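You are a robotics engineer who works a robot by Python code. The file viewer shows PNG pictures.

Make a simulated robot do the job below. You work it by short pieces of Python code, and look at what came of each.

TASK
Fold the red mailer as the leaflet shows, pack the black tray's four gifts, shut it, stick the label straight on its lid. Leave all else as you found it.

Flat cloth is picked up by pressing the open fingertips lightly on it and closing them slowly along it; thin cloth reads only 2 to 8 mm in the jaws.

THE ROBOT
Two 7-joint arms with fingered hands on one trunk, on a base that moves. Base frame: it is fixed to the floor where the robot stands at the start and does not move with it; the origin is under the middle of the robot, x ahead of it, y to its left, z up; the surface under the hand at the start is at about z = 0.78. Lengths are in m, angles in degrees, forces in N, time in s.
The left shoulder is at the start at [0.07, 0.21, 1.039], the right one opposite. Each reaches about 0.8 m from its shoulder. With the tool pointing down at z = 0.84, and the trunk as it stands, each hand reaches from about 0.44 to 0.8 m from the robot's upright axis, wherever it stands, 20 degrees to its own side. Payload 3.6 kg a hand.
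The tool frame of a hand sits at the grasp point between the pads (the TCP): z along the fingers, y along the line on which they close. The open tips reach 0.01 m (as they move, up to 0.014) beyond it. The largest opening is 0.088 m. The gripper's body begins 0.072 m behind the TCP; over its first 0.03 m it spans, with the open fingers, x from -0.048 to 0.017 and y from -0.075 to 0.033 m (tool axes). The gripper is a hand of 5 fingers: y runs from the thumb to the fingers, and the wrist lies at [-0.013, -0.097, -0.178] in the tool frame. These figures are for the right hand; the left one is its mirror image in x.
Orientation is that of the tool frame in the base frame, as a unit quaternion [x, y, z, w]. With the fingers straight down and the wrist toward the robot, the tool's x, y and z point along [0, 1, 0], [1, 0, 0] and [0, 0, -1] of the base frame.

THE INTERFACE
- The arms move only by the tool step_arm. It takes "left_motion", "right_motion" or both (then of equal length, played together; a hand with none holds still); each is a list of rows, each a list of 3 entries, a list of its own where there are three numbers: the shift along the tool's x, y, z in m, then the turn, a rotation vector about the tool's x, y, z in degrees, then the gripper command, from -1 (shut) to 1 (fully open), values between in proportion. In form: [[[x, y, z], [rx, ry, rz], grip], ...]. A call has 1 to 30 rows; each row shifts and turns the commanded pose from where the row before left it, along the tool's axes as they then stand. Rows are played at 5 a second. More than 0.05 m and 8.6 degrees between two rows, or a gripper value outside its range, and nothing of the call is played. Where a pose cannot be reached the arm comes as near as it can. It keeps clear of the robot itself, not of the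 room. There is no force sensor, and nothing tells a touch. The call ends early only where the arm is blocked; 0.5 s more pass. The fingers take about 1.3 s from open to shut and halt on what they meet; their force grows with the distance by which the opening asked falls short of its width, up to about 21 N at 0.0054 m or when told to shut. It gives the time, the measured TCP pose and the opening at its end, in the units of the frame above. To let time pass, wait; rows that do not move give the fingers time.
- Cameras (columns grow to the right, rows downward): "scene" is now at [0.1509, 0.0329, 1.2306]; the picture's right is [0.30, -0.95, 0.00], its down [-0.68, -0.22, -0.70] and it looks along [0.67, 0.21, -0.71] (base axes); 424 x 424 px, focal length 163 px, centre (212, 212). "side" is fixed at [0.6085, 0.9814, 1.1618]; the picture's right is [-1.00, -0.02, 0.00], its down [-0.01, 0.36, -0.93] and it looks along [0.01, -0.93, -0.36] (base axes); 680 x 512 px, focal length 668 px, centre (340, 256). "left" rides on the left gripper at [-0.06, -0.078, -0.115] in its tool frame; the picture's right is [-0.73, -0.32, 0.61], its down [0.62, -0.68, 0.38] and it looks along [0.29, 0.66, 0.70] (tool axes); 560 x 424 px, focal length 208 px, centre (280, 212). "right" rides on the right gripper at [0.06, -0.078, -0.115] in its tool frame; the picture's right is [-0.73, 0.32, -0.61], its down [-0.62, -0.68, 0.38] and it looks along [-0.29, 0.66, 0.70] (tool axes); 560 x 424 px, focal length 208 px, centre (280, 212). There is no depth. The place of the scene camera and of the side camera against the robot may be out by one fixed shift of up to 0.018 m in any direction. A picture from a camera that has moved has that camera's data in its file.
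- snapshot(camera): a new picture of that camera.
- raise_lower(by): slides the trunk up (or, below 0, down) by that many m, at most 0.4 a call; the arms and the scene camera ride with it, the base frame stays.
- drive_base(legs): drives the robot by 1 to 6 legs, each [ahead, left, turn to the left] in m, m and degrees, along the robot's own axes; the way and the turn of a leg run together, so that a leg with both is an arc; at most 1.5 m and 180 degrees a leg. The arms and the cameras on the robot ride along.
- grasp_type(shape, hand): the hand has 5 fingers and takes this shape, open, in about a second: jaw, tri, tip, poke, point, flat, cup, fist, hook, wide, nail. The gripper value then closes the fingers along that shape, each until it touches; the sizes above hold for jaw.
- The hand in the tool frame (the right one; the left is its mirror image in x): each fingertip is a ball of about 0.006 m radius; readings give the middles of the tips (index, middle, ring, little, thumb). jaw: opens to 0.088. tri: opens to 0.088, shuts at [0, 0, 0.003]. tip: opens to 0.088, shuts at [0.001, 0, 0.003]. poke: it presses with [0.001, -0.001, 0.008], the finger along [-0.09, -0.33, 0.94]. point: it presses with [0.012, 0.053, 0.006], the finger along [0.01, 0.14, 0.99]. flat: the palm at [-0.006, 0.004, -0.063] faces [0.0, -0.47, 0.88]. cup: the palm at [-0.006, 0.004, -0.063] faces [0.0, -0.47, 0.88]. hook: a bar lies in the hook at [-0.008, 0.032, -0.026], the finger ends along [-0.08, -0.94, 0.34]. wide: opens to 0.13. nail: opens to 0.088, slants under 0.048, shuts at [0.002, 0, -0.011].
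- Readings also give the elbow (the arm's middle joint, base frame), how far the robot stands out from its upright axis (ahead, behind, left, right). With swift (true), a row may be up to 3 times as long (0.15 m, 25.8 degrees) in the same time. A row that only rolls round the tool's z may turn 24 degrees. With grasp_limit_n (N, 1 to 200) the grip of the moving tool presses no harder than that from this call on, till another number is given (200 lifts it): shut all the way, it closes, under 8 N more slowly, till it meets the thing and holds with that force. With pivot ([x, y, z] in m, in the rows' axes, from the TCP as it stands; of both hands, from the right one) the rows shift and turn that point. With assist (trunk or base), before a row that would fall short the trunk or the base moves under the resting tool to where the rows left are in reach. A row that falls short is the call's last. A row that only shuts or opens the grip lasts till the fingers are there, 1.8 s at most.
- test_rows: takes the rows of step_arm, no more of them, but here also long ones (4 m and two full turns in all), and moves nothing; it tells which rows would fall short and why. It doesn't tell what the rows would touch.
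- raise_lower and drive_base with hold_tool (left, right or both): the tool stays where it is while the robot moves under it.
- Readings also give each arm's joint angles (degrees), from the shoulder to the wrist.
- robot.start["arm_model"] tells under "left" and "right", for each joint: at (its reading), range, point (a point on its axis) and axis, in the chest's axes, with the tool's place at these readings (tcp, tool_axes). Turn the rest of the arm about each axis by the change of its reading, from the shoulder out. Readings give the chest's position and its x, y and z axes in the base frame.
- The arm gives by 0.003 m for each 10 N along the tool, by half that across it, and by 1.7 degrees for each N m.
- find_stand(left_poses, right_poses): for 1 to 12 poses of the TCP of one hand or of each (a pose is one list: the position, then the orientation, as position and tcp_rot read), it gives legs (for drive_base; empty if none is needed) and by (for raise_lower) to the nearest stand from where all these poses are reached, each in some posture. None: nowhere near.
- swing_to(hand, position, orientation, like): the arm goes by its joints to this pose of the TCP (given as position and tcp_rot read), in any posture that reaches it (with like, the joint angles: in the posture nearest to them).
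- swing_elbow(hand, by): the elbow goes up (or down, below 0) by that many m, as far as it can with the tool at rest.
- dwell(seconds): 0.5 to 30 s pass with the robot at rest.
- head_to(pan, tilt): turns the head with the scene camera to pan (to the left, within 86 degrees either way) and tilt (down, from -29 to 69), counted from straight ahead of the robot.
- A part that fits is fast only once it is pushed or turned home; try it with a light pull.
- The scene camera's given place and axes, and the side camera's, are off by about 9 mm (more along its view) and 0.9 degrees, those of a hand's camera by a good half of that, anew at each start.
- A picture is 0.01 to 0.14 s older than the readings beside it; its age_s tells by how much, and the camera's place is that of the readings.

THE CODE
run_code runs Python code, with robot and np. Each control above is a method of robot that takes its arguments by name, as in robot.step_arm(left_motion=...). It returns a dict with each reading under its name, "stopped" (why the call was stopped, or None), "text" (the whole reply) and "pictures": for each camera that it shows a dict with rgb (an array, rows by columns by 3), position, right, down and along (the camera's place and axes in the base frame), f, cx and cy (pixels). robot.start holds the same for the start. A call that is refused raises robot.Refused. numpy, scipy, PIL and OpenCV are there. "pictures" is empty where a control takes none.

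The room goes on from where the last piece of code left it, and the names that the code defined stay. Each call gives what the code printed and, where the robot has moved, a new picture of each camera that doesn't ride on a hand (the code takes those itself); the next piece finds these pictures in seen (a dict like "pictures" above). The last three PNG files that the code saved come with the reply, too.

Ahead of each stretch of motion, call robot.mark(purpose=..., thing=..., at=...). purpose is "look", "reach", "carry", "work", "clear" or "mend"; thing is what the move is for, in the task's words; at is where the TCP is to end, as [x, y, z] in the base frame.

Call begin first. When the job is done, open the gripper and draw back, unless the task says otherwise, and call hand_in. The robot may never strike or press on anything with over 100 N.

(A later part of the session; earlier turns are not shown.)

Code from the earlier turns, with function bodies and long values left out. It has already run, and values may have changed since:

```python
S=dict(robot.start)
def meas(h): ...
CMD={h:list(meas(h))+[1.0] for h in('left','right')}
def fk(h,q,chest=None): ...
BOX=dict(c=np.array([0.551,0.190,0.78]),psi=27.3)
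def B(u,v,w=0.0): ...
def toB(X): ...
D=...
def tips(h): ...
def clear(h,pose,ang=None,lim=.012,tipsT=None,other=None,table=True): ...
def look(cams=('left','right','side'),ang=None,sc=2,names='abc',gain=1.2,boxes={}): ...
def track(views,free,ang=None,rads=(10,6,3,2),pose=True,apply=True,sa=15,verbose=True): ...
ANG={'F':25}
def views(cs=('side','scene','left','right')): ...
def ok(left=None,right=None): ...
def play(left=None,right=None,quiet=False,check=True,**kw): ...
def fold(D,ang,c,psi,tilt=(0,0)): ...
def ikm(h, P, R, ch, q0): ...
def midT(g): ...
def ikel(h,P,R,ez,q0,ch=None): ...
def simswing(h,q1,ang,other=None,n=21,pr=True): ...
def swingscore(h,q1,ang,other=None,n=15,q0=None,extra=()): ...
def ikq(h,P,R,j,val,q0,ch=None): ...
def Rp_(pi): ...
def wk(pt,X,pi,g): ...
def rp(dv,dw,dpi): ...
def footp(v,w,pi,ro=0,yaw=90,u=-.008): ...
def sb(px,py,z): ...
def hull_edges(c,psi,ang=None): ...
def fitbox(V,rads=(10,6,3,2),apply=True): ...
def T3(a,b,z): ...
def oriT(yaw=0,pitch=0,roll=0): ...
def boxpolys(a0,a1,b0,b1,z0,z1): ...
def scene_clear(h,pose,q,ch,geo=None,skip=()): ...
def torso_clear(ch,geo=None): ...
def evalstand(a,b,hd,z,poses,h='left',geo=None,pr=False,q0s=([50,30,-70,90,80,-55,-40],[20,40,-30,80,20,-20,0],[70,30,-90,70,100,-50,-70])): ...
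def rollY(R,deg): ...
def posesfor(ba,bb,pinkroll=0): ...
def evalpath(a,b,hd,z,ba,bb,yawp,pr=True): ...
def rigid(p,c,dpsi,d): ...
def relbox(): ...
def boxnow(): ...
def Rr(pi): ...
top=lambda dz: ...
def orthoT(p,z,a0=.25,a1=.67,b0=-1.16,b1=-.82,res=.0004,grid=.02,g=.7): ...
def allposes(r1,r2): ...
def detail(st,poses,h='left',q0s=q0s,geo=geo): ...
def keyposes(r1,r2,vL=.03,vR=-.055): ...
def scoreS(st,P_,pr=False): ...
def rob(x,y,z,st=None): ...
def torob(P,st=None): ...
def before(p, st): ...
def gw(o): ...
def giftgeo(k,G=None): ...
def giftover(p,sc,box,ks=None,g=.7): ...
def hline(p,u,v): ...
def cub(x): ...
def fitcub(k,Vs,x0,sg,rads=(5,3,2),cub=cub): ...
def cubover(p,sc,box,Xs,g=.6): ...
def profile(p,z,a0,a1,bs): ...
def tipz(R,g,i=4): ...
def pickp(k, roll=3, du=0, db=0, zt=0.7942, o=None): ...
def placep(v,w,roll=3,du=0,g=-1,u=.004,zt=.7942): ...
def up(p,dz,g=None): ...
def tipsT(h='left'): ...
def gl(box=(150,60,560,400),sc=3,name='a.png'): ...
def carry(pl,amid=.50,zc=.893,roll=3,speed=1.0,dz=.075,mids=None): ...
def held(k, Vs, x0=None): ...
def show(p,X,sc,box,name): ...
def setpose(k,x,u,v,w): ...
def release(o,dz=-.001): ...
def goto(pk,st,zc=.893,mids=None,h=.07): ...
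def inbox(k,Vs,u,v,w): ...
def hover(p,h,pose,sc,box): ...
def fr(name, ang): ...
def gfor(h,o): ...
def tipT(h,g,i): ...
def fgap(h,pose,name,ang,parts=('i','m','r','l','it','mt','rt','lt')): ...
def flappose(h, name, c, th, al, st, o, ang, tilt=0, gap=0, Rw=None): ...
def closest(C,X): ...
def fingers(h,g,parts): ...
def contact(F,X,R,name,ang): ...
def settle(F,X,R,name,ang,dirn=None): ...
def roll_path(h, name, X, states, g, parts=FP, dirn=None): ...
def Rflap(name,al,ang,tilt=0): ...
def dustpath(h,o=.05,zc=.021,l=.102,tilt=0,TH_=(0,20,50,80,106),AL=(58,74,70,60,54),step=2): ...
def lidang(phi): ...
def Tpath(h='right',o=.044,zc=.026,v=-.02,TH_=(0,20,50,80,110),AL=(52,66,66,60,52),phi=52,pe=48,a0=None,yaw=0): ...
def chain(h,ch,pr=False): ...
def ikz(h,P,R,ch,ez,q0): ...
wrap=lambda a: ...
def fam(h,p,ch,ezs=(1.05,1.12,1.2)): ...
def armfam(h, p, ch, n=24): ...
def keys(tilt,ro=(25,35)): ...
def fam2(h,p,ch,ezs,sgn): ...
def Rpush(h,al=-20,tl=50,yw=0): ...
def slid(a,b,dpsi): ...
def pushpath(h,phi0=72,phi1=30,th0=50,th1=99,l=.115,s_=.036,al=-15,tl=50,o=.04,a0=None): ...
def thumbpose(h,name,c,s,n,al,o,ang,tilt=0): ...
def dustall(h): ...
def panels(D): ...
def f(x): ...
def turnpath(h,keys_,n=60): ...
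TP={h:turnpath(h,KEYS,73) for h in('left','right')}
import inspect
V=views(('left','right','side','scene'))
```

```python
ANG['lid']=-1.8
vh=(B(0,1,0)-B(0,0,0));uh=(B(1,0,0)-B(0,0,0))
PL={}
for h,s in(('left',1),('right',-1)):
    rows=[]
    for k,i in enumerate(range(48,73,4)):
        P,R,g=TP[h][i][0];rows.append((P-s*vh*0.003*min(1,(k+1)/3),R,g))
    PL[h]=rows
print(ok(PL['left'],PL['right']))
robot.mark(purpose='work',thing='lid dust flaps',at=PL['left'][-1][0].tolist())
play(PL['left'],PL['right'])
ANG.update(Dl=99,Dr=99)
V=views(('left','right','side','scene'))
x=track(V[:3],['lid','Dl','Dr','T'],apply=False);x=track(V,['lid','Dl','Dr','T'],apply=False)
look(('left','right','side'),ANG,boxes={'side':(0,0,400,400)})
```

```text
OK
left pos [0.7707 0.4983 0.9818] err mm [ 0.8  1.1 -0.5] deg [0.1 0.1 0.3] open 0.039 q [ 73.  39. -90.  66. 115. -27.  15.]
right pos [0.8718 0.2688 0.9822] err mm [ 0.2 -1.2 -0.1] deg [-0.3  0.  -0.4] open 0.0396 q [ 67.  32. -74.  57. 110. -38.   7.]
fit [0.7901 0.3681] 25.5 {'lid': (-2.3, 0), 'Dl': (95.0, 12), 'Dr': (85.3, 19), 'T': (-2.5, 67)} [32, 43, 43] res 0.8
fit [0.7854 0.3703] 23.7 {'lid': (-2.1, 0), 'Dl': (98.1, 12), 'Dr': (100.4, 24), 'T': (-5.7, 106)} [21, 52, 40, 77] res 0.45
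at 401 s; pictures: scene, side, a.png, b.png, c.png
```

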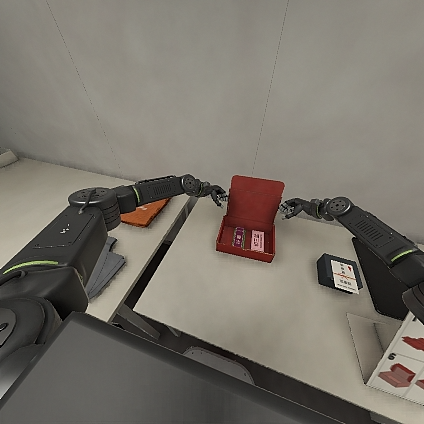

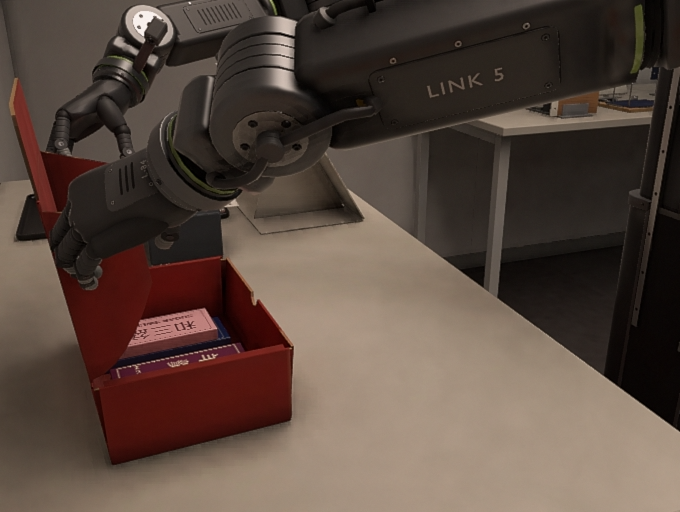

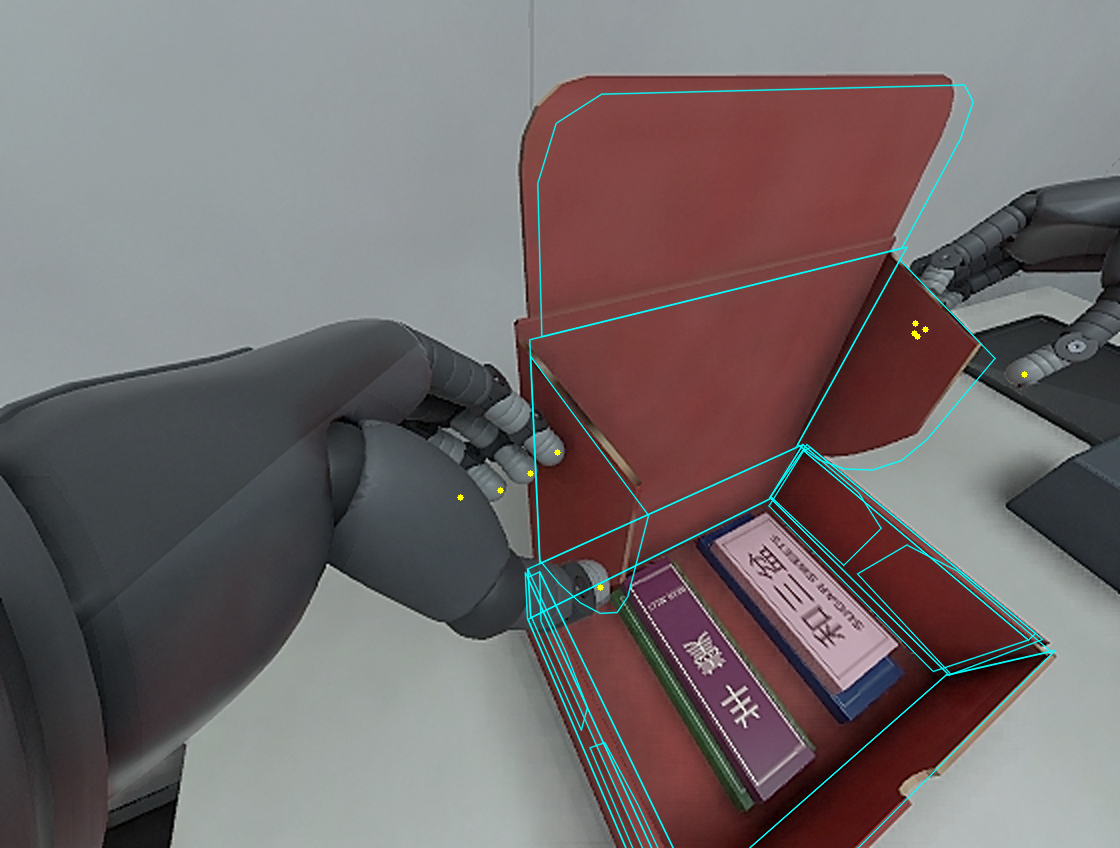

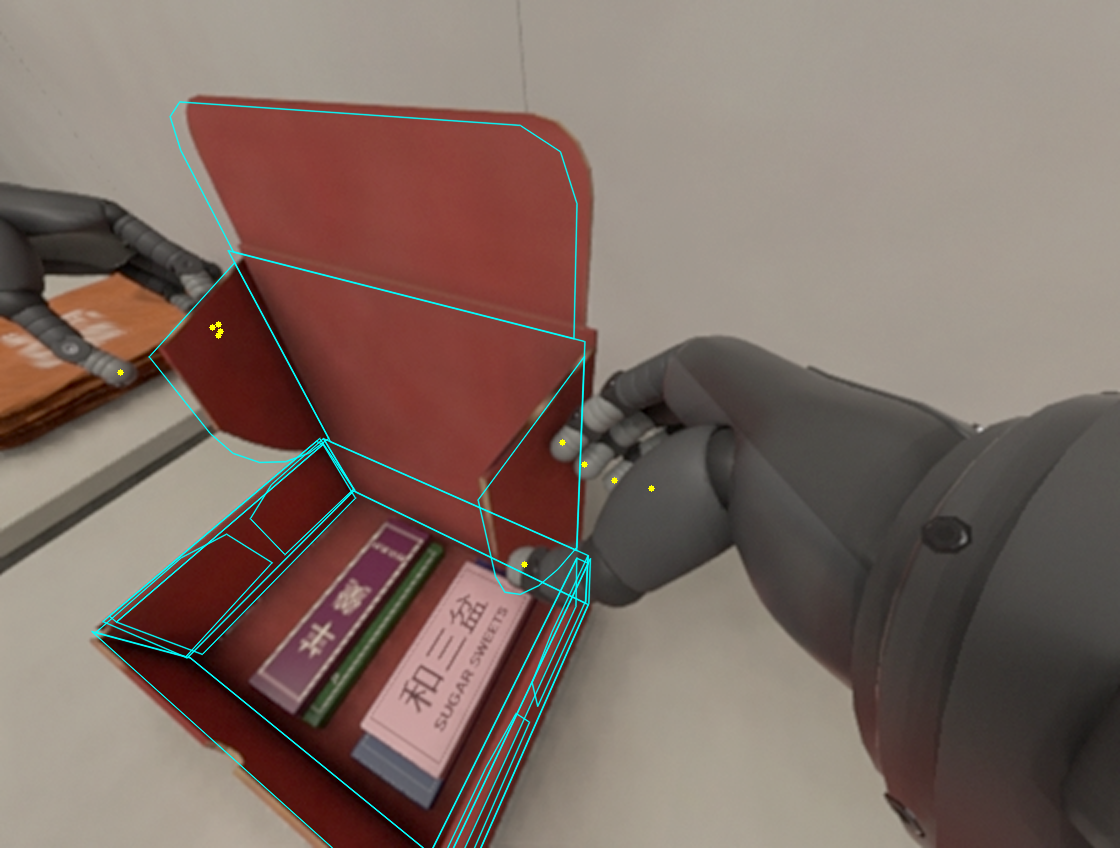

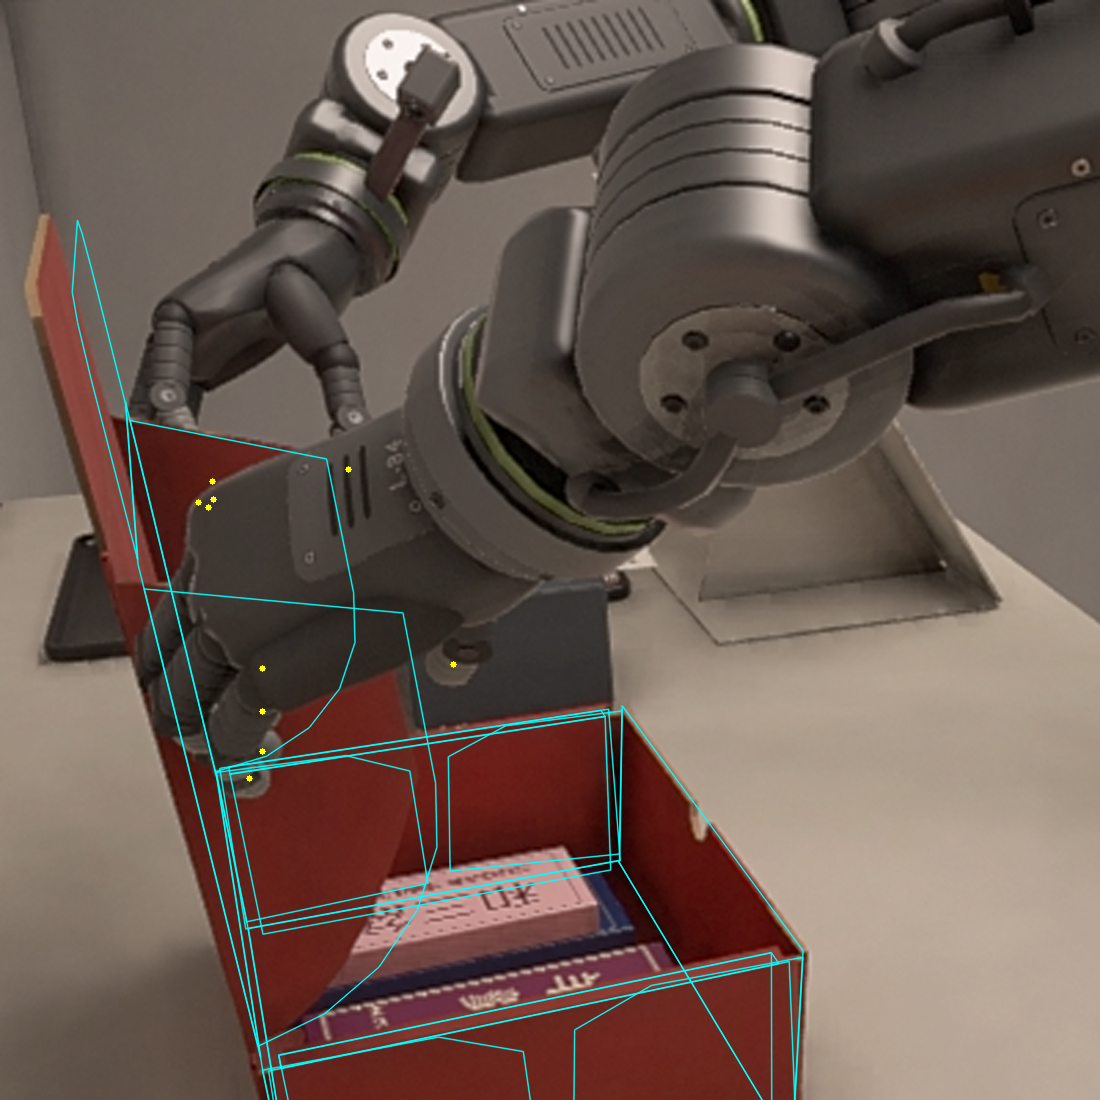

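```python
a0=dict(ANG,lid=-5.5,T=-1,Dl=97,Dr=97)
x=track(V[:3],['lid','Dl','Dr','T'],ang=a0,apply=False);x=track(V,['lid','Dl','Dr','T'],ang=a0,apply=False);x=track(V[:3],['lid','Dl','Dr','T'],ang=a0,apply=False,pose=False)
a1=dict(ANG,lid=x[3],Dl=x[4],Dr=x[5],T=x[6])
look(('left','right','side'),a1,boxes={'side':(0,0,400,500)})
```

```text
fit [0.7901 0.3681] 25.5 {'lid': (-2.3, 0), 'Dl': (95.0, 12), 'Dr': (85.4, 19), 'T': (-2.4, 68)} [32, 43, 44] res 0.83
fit [0.7854 0.3703] 23.7 {'lid': (-2.1, 0), 'Dl': (98.2, 11), 'Dr': (100.4, 24), 'T': (-5.7, 106)} [21, 50, 40, 77] res 0.46
fit [0.7818 0.3664] 23.9 {'lid': (-4.0, 0), 'Dl': (100.5, 10), 'Dr': (105.0, 8), 'T': (-3.7, 71)} [28, 40, 39] res 1.13
at 401 s; pictures: a.png, b.png, c.png
```

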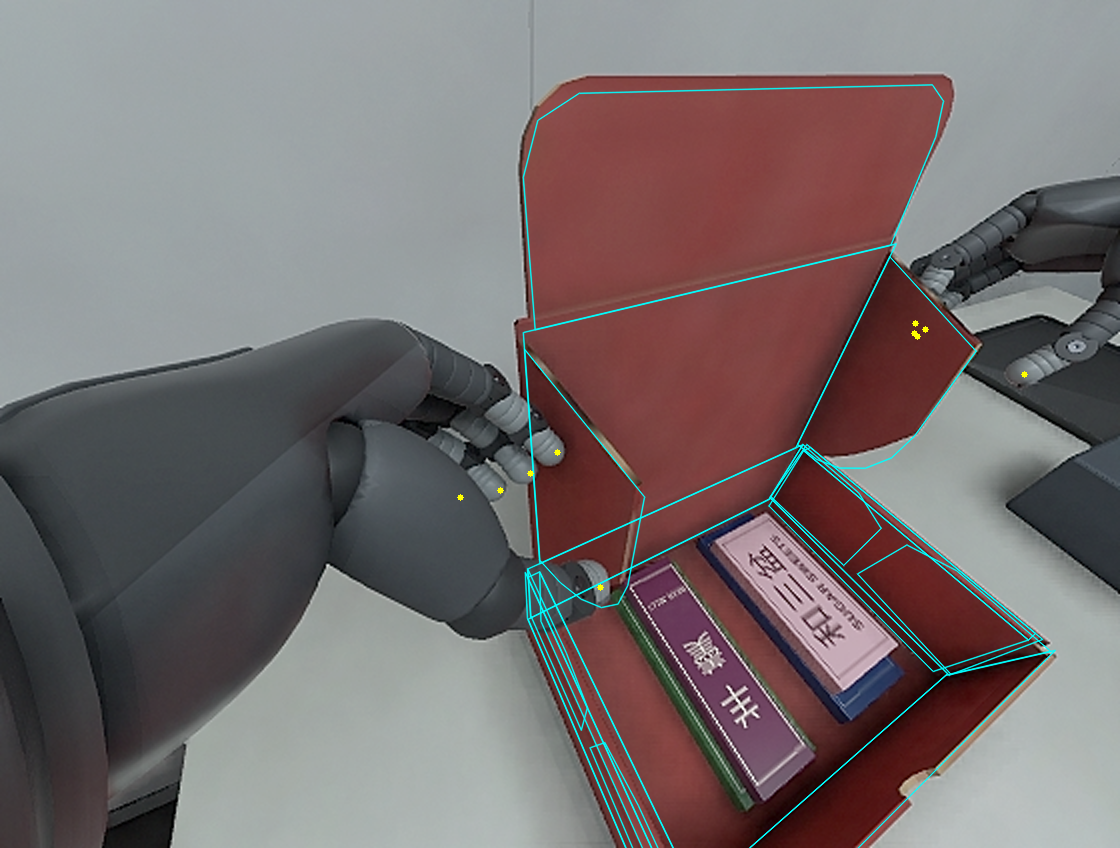

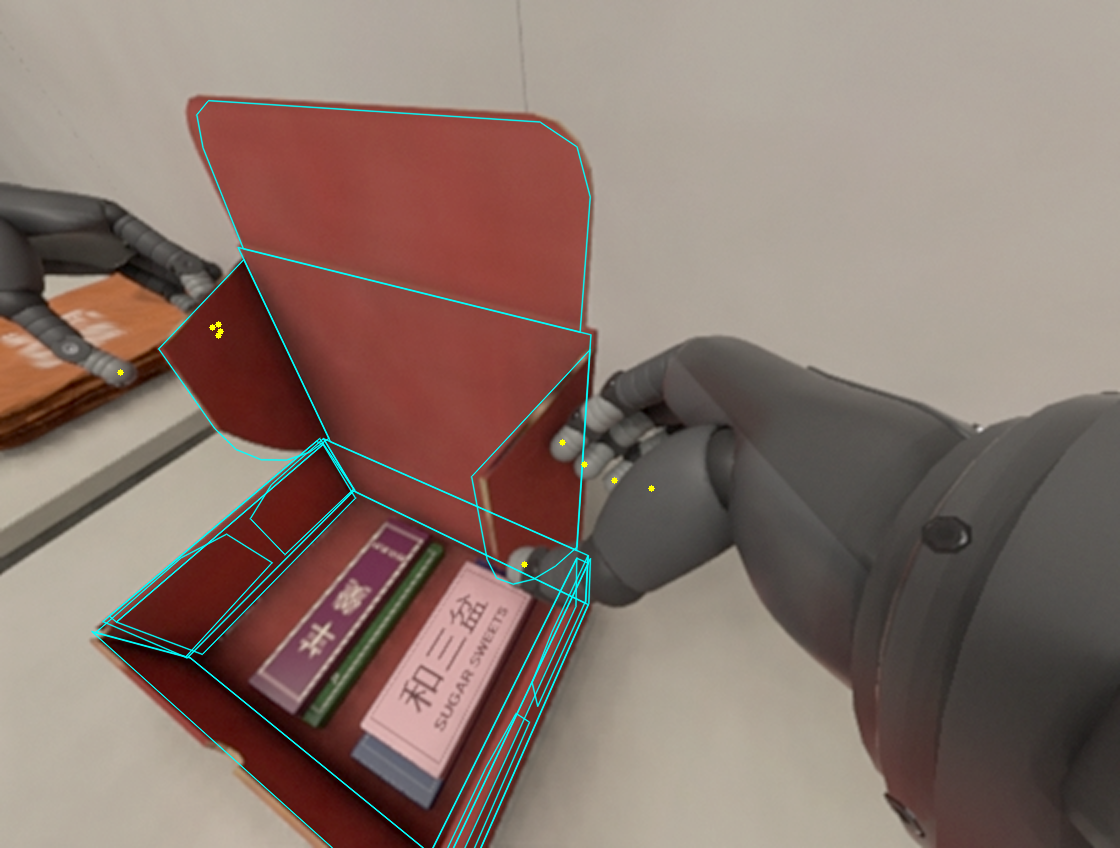

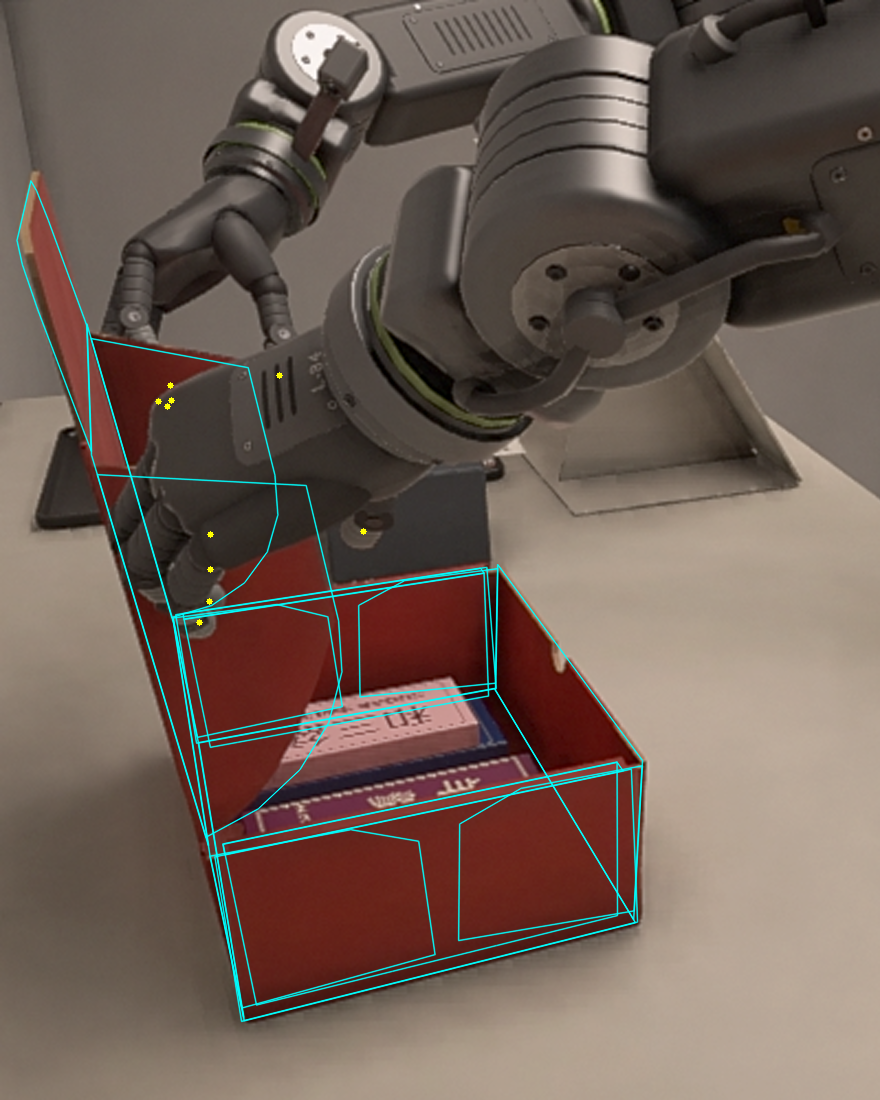

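```python
ANG.update(lid=-4.5,T=-2,Dl=99,Dr=99)
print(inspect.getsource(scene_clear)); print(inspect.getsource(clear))
def arc(h,dphis,bias=0.003,ramp=12):
    P,R,g=CMD[h];c=P+R@tipT(h,g,0);cb=toB(c);hu,hw=D['b']+D['hb']*np.cos(np.radians(ANG['K'])),D['hb'];r=np.hypot(cb[0]-hu,cb[2]-hw);a=np.degrees(np.arctan2(cb[2]-hw,hu-cb[0]));out=[]
    for d in dphis:
        rr=r-bias*min(1,d/ramp);aa=np.radians(a-d);out.append((P+B(hu-rr*np.cos(aa),cb[1],hw+rr*np.sin(aa))-c,R,g))
    return out,r,a
for h in('left','right'):
    o,r,a=arc(h,np.arange(0,66,8));print(h,round(r,4),round(a,1))
    for d,p in zip(np.arange(0,66,8),o):
        geo=fold(D,dict(ANG,lid=ANG['lid']+d),BOX['c'],BOX['psi'])[0]
        print(d,toB(p[0]).round(3),clear(h,p[0],p[1],p[2],geo) if d%16==0 else '')
print(ok(arc('left',np.arange(4,66,4))[0],arc('right',np.arange(4,66,4))[0]))
```

```text
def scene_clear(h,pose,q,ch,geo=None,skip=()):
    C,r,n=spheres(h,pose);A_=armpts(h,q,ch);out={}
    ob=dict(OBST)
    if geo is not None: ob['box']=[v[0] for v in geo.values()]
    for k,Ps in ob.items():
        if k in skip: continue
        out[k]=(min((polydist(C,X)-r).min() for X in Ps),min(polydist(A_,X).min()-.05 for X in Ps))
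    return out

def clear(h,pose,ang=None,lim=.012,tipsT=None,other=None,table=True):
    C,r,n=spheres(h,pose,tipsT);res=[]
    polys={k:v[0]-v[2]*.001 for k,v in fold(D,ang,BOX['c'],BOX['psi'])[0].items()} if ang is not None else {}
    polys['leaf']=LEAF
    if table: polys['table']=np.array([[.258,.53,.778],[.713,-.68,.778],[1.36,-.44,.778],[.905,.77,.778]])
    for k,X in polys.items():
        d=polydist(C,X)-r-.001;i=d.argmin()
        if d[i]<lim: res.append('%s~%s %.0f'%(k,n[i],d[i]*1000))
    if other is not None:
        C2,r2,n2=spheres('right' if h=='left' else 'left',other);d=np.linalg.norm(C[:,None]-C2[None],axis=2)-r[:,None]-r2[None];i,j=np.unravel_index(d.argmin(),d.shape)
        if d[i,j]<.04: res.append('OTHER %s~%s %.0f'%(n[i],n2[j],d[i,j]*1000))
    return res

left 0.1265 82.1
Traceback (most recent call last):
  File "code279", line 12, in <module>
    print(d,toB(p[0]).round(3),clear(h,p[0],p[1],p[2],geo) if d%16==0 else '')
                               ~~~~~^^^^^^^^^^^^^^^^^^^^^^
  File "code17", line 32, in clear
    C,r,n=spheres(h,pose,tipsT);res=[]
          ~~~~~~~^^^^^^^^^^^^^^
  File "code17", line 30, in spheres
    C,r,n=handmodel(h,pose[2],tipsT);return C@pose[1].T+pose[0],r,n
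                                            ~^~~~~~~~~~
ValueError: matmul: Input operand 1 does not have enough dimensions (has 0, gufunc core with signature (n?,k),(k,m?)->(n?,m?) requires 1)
at 401 s; pictures: none, as the robot has not moved
```

```python
for h in('left','right'):
    o,r,a=arc(h,np.arange(0,73,8));print(h,round(r,4),round(a,1))
    for d,p in zip(np.arange(0,73,8),o):
        print(d,toB(p[0]).round(3),clear(h,p,dict(ANG,lid=ANG['lid']+d),lim=.008,table=False))
print(ok(arc('left',np.arange(4,73,4))[0],arc('right',np.arange(4,73,4))[0]))
print(S.keys())
```

```text
left 0.1265 82.1
0 [0.042 0.124 0.199] ['Dl~it -3']
8 [0.025 0.124 0.193] ['Dl~it -3']
16 [0.009 0.124 0.186] ['Dl~it -3']
24 [-0.006  0.124  0.178] ['Dl~it -3']
32 [-0.02   0.124  0.168] ['Dl~it -3']
40 [-0.032  0.124  0.156] ['Dl~it -3']
48 [-0.043  0.124  0.143] ['lid~i 8', 'Dl~it -3']
56 [-0.051  0.124  0.128] ['lid~i 8', 'Dl~it -3']
64 [-0.058  0.124  0.112] ['lid~i 8', 'Dl~it -3']
72 [-0.062  0.124  0.095] ['eFl~mt 3', 'Sl~mt 4', 'Rl~mt 3', 'Il~mt 7', 'Dl~it -3']
right 0.1396 61.1
0 [ 0.043 -0.125  0.199] ['Dr~it -3']
8 [ 0.028 -0.125  0.187] ['Dr~it -3']
16 [ 0.014 -0.125  0.173] ['Dr~it -3']
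24 [ 0.002 -0.125  0.159] ['Dr~it -3']
32 [-0.009 -0.125  0.143] ['Dr~it -3']
40 [-0.017 -0.125  0.126] ['Dr~it -2']
48 [-0.022 -0.125  0.107] ['Dr~it -2']
56 [-0.025 -0.125  0.089] ['eFr~tht 4', 'Sr~mt -3', 'Rr~mt -4', 'Ir~mt 3', 'Dr~it -1']
64 [-0.026 -0.125  0.07 ] ['eFr~tht -5', 'eKr~mt -3', 'Sr~tht -8', 'Rr~it -6', 'Ir~it -7', 'Dr~it -0']
72 [-0.024 -0.125  0.051] ['eFr~tht -5', 'eKr~i -7', 'Sr~tht -8', 'Rr~i -2', 'Ir~it -7', 'Dr~it 1']
OK
dict_keys(['stopped', 'text', 't', 'left_position', 'left_tcp_rot', 'left_opening', 'left_shape', 'left_fingertips', 'left_joint angles', 'left_elbow', 'right_position', 'right_tcp_rot', 'right_opening', 'right_shape', 'right_fingertips', 'right_joint angles', 'right_elbow', 'trunk travel left (down, up)', 'robot x, y, heading', 'stands out', 'chest position', 'chest axes', 'head pan, tilt', 'pictures', 'arm_model', "right joints allow a turn about the tool's z of", "left joints allow a turn about the tool's z of", 'left hand out of reach, approached as far as the arm can'])
at 401 s; pictures: scene, side
```

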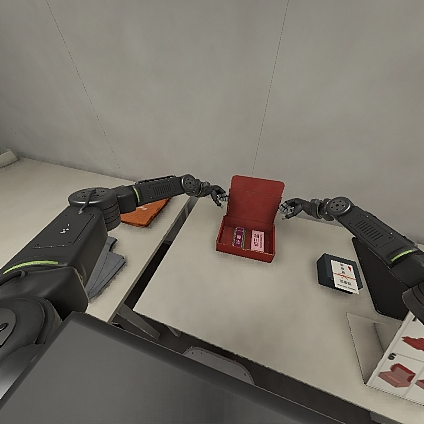

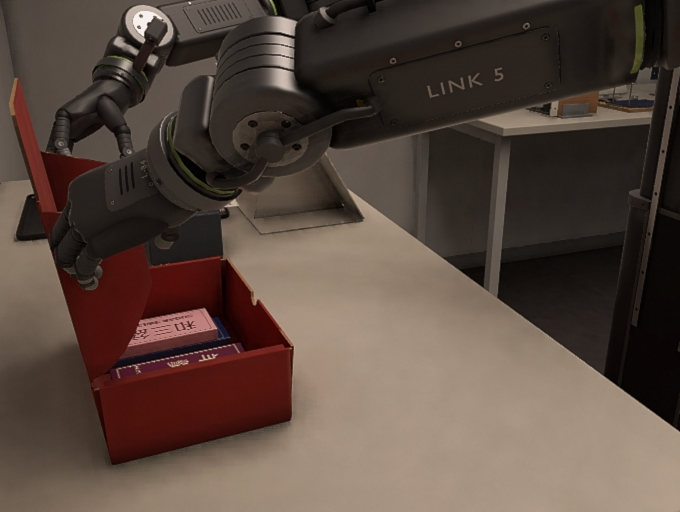

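```python
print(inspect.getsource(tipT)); print(tipsT('left').round(4),tipsT('right').round(4))
def arc(h,dphis,bias=0.003,ramp=12):
    P,R,g=CMD[h];c=P+R@tipsT(h)[0];cb=toB(c);hu,hw=D['b']+D['hb']*np.cos(np.radians(ANG['K'])),D['hb'];r=np.hypot(cb[0]-hu,cb[2]-hw);a=np.degrees(np.arctan2(cb[2]-hw,hu-cb[0]));out=[]
    for d in dphis:
        rr=r-bias*min(1,d/ramp);aa=np.radians(a-d);out.append((P+B(hu-rr*np.cos(aa),cb[1],hw+rr*np.sin(aa))-c,R,g))
    return out,r,a
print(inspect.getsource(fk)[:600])
import builtins
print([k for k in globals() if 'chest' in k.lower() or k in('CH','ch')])
```

```text
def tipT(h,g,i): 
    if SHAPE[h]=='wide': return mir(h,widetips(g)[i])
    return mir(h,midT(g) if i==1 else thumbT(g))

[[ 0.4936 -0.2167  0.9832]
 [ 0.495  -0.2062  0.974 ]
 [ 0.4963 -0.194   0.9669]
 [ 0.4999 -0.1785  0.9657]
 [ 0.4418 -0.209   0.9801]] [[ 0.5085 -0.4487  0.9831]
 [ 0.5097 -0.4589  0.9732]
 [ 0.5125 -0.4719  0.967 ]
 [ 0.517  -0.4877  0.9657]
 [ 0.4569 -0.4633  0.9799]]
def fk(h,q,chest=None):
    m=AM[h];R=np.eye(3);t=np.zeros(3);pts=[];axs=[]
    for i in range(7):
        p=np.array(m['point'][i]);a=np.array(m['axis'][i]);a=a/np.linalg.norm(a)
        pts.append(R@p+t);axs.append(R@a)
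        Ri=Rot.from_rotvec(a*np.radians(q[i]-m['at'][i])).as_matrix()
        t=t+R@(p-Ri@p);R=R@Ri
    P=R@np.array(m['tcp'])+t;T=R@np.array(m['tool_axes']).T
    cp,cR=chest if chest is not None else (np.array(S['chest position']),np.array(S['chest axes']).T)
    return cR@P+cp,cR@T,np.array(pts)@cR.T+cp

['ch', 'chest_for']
at 401 s; pictures: none, as the robot has not moved
```

```python
def tooltips(h):
    P,R=meas(h)[:2];return (np.array(tips(h))-P)@R
def chest(): return (np.array(S['chest position']),np.array(S['chest axes']).T)
def arc(h,dphis,bias=0.003,ramp=12):
    P,R,g=CMD[h];c=P+R@tooltips(h)[0];cb=toB(c);hu,hw=D['b']+D['hb']*np.cos(np.radians(ANG['K'])),D['hb'];r=np.hypot(cb[0]-hu,cb[2]-hw);a=np.degrees(np.arctan2(cb[2]-hw,hu-cb[0]));out=[]
    for d in dphis:
        rr=r-bias*min(1,d/ramp);aa=np.radians(a-d);out.append((P+B(hu-rr*np.cos(aa),cb[1],hw+rr*np.sin(aa))-c,R,g))
    return out,r,a
for h in('left','right'):
    o,r,a=arc(h,np.arange(0,73,8));print(h,round(r,4),round(a,1));q=np.array(S[h+'_joint angles'],float)
    for d,p in zip(np.arange(0,73,8),o):
        q,e=ikm(h,p[0],p[1],chest(),q);sc=scene_clear(h,p,q,chest())
        print(d,toB(p[0]).round(3),clear(h,p,dict(ANG,lid=ANG['lid']+d),lim=.008,table=False),q.round(0),{k:np.round(v,3).tolist() for k,v in sc.items() if min(v)<.07})
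print(ok(arc('left',np.arange(4,73,4))[0],arc('right',np.arange(4,73,4))[0]))
```

```text
left 0.1265 81.7
0 [0.042 0.124 0.199] ['Dl~it -3'] [ 73.  38. -89.  65. 116. -28.  13.] {}
8 [0.025 0.124 0.193] ['Dl~it -3'] [ 73.  41. -91.  71. 114. -25.  17.] {}
16 [0.009 0.124 0.186] ['Dl~it -3'] [ 73.  43. -94.  76. 111. -22.  21.] {}
24 [-0.006  0.124  0.178] ['Dl~it -3'] [ 74.  45. -97.  80. 109. -19.  24.] {}
32 [-0.02   0.124  0.168] ['Dl~it -3'] [ 74.  47. -99.  83. 106. -16.  27.] {}
40 [-0.032  0.124  0.156] ['Dl~it -3'] [  73.   47. -101.   85.  104.  -13.   29.] {}
48 [-0.043  0.124  0.142] ['lid~i 8', 'Dl~it -3'] [  73.   48. -104.   86.  102.  -10.   31.] {}
56 [-0.051  0.124  0.127] ['lid~i 8', 'Dl~it -3'] [  72.   48. -105.   86.  101.   -8.   31.] {}
64 [-0.057  0.124  0.111] ['Dl~it -3'] [  69.   47. -104.   85.  101.   -7.   30.] {}
72 [-0.062  0.124  0.094] ['eFl~mt 3', 'Sl~mt 3', 'Rl~mt 2', 'Il~mt 6', 'Dl~it -3'] [  65.   47. -101.   84.  102.   -7.   26.] {}
right 0.1258 82.9
0 [ 0.043 -0.125  0.199] ['Dr~it -3'] [ 67.  31. -74.  55. 110. -39.   6.] {}
8 [ 0.026 -0.125  0.193] ['Dr~it -3'] [ 66.  35. -75.  62. 109. -36.   9.] {}
16 [ 0.01  -0.125  0.187] ['Dr~it -3'] [ 65.  38. -77.  68. 107. -34.  13.] {'leaf': [0.193, 0.063]}
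24 [-0.005 -0.125  0.179] ['Dr~it -3'] [ 64.  40. -78.  72. 105. -31.  15.] {'leaf': [0.18, 0.058]}
32 [-0.019 -0.125  0.169] ['Dr~it -3'] [ 63.  42. -79.  76. 104. -29.  17.] {'leaf': [0.168, 0.051]}
40 [-0.031 -0.125  0.158] ['lid~i 7', 'Dr~it -3'] [ 61.  44. -80.  78. 103. -27.  18.] {'leaf': [0.158, 0.044]}
48 [-0.042 -0.125  0.144] ['lid~i 7', 'Dr~it -3'] [ 59.  45. -81.  80. 102. -25.  18.] {'leaf': [0.15, 0.038]}
56 [-0.051 -0.125  0.13 ] ['lid~i 7', 'Dr~it -3'] [ 58.  45. -81.  80. 102. -23.  17.] {'leaf': [0.145, 0.032]}
64 [-0.058 -0.125  0.114] ['lid~i 7', 'Dr~it -3'] [ 55.  45. -81.  80. 102. -22.  15.] {'leaf': [0.142, 0.028]}
72 [-0.062 -0.125  0.097] ['lid~i 7', 'eFr~mt 5', 'Sr~rt 5', 'Rr~mt 5', 'Dr~it -3'] [ 53.  44. -80.  78. 104. -21.  11.] {'leaf': [0.143, 0.026]}
OK
at 401 s; pictures: scene, side
```

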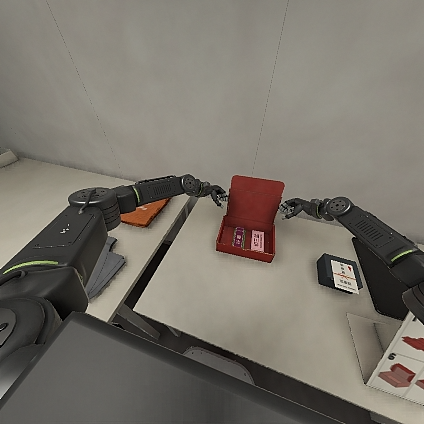

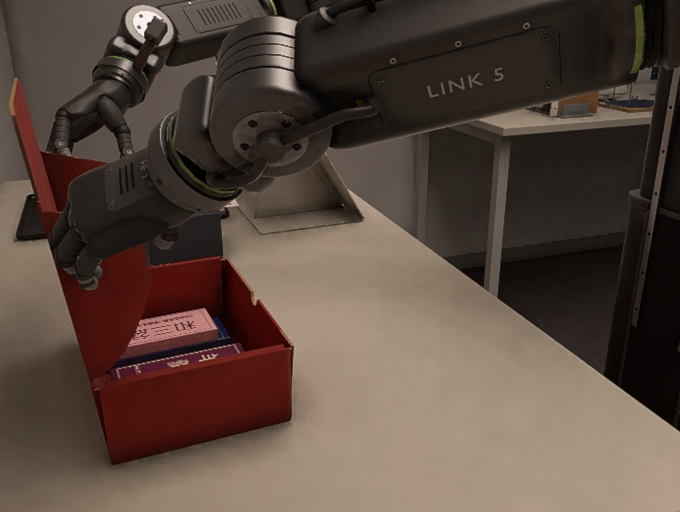

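```python
ARC={h:arc(h,np.arange(4,73,4))[0] for h in('left','right')};lid0=ANG['lid']
robot.mark(purpose='work',thing='mailer lid',at=ARC['left'][5][0].tolist())
play(ARC['left'][:6],ARC['right'][:6])
a0=dict(ANG,lid=lid0+22)
V=views(('left','right','side','scene'))
x=track(V[:3],['lid','Dl','Dr','T'],ang=a0,apply=False);x=track(V,['lid','Dl','Dr','T'],ang=a0,apply=False)
look(('left','right','side'),a0,boxes={'side':(0,0,400,500)})
```

```text
left pos [0.7271 0.4789 0.9621] err mm [0.8 1.  0.6] deg [-0.2 -0.1  0.3] open 0.0402 q [ 74.  45. -96.  80. 107. -19.  26.]
right pos [0.8283 0.2507 0.9642] err mm [0.5 0.1 1.6] deg [-0.  -0.1 -0.3] open 0.0396 q [ 65.  41. -80.  73. 106. -30.  16.]
fit [0.7785 0.3746] 21.9 {'lid': (19.6, 0), 'Dl': (96.5, 4), 'Dr': (109.5, 3), 'T': (-8.3, 2)} [35, 21, 11] res 1.01
fit [0.7803 0.3693] 22.2 {'lid': (2.5, 0), 'Dl': (97.4, 19), 'Dr': (93.5, 25), 'T': (-4.8, 54)} [32, 38, 22, 87] res 0.44
at 403 s; pictures: scene, side, a.png, b.png, c.png
```

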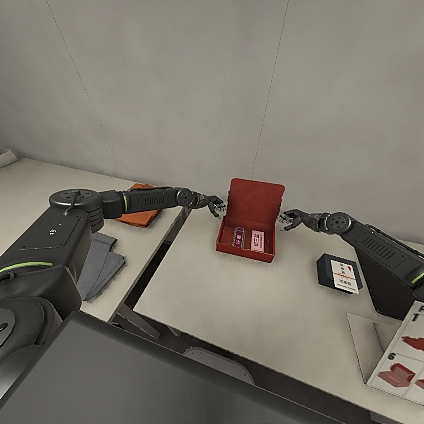

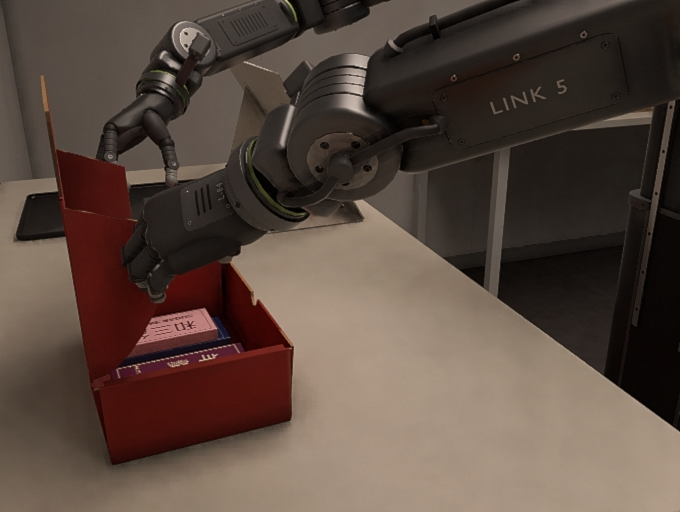

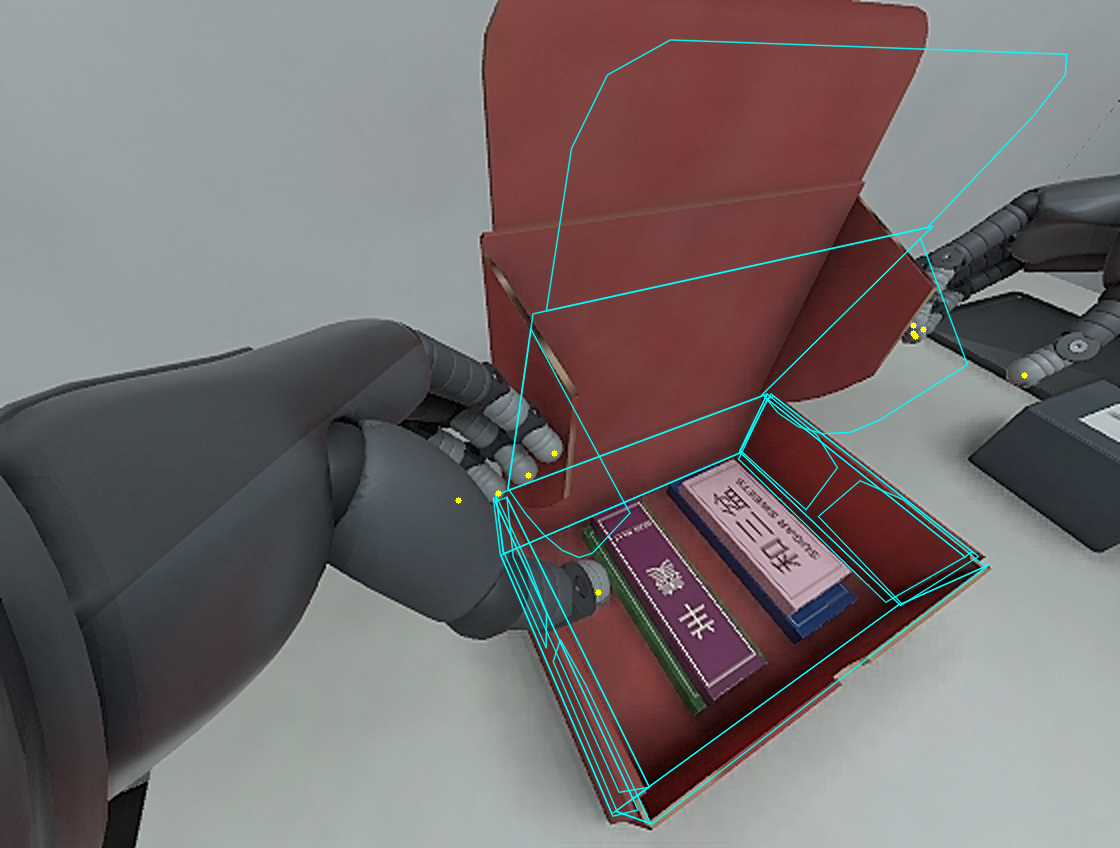

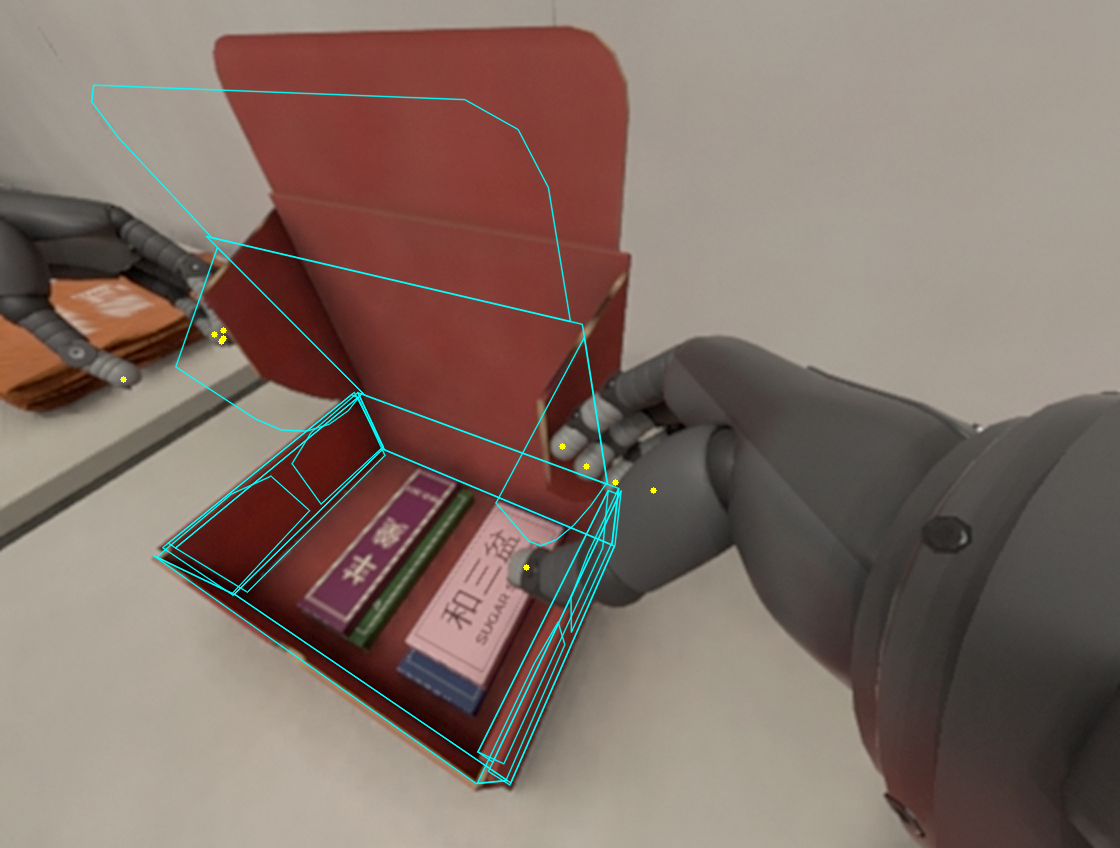

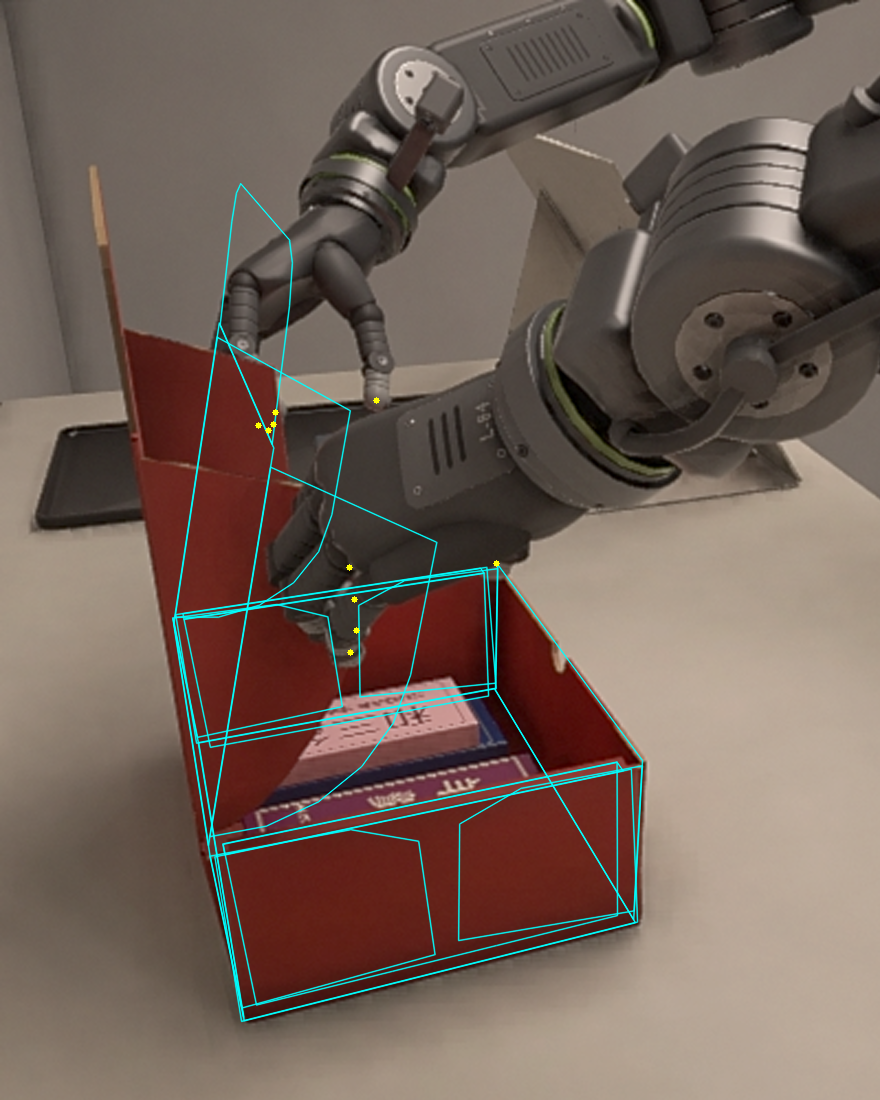

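```python
a0=dict(ANG,lid=2,T=-3,Dl=95,Dr=95)
x=track(V[:3],['lid','Dl','Dr','T'],ang=a0,apply=False);x=track(V,['lid','Dl','Dr','T'],ang=a0,apply=False);x=track(V,['lid','Dl','Dr','T'],ang=a0,apply=False,pose=False)
for h in('left','right'): print(np.array([toB(t) for t in tips(h)]).round(4), tooltips(h).round(4))
a1=dict(ANG,lid=x[3],Dl=x[4],Dr=x[5],T=x[6])
look(('left','right','side'),a1,boxes={'side':(0,0,400,500)})
```

```text
fit [0.783  0.3706] 22.9 {'lid': (2.0, 0), 'Dl': (93.4, 11), 'Dr': (82.9, 18), 'T': (0.7, 19)} [24, 35, 24] res 0.55
fit [0.7817 0.3684] 21.8 {'lid': (-1.2, 0), 'Dl': (97.0, 16), 'Dr': (95.7, 38), 'T': (8.8, 59)} [43, 30, 27, 93] res 0.5
fit [0.7818 0.3664] 23.9 {'lid': (0.8, 0), 'Dl': (96.4, 20), 'Dr': (97.0, 35), 'T': (1.7, 58)} [30, 22, 17, 98] res 0.78
[[ 0.0207  0.1158  0.1796]
 [ 0.0215  0.1264  0.1708]
 [ 0.0235  0.1385  0.1636]
 [ 0.028   0.1538  0.1623]
 [-0.0319  0.1269  0.1769]] [[-0.0049  0.0263  0.0031]
 [ 0.0089  0.0256  0.0025]
 [ 0.0228  0.026  -0.0004]
 [ 0.0353  0.0284 -0.01  ]
 [-0.0002 -0.0273  0.0025]]
[[ 0.021  -0.115   0.1807]
 [ 0.0219 -0.1254  0.1717]
 [ 0.024  -0.1385  0.1655]
 [ 0.0276 -0.1545  0.1643]
 [-0.0311 -0.1267  0.1783]] [[ 0.0046  0.0264  0.0041]
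 [-0.0092  0.0259  0.0038]
 [-0.0232  0.0262 -0.0004]
 [-0.0362  0.0276 -0.0104]
 [-0.0005 -0.0268  0.0028]]
at 403 s; pictures: a.png, b.png, c.png
```

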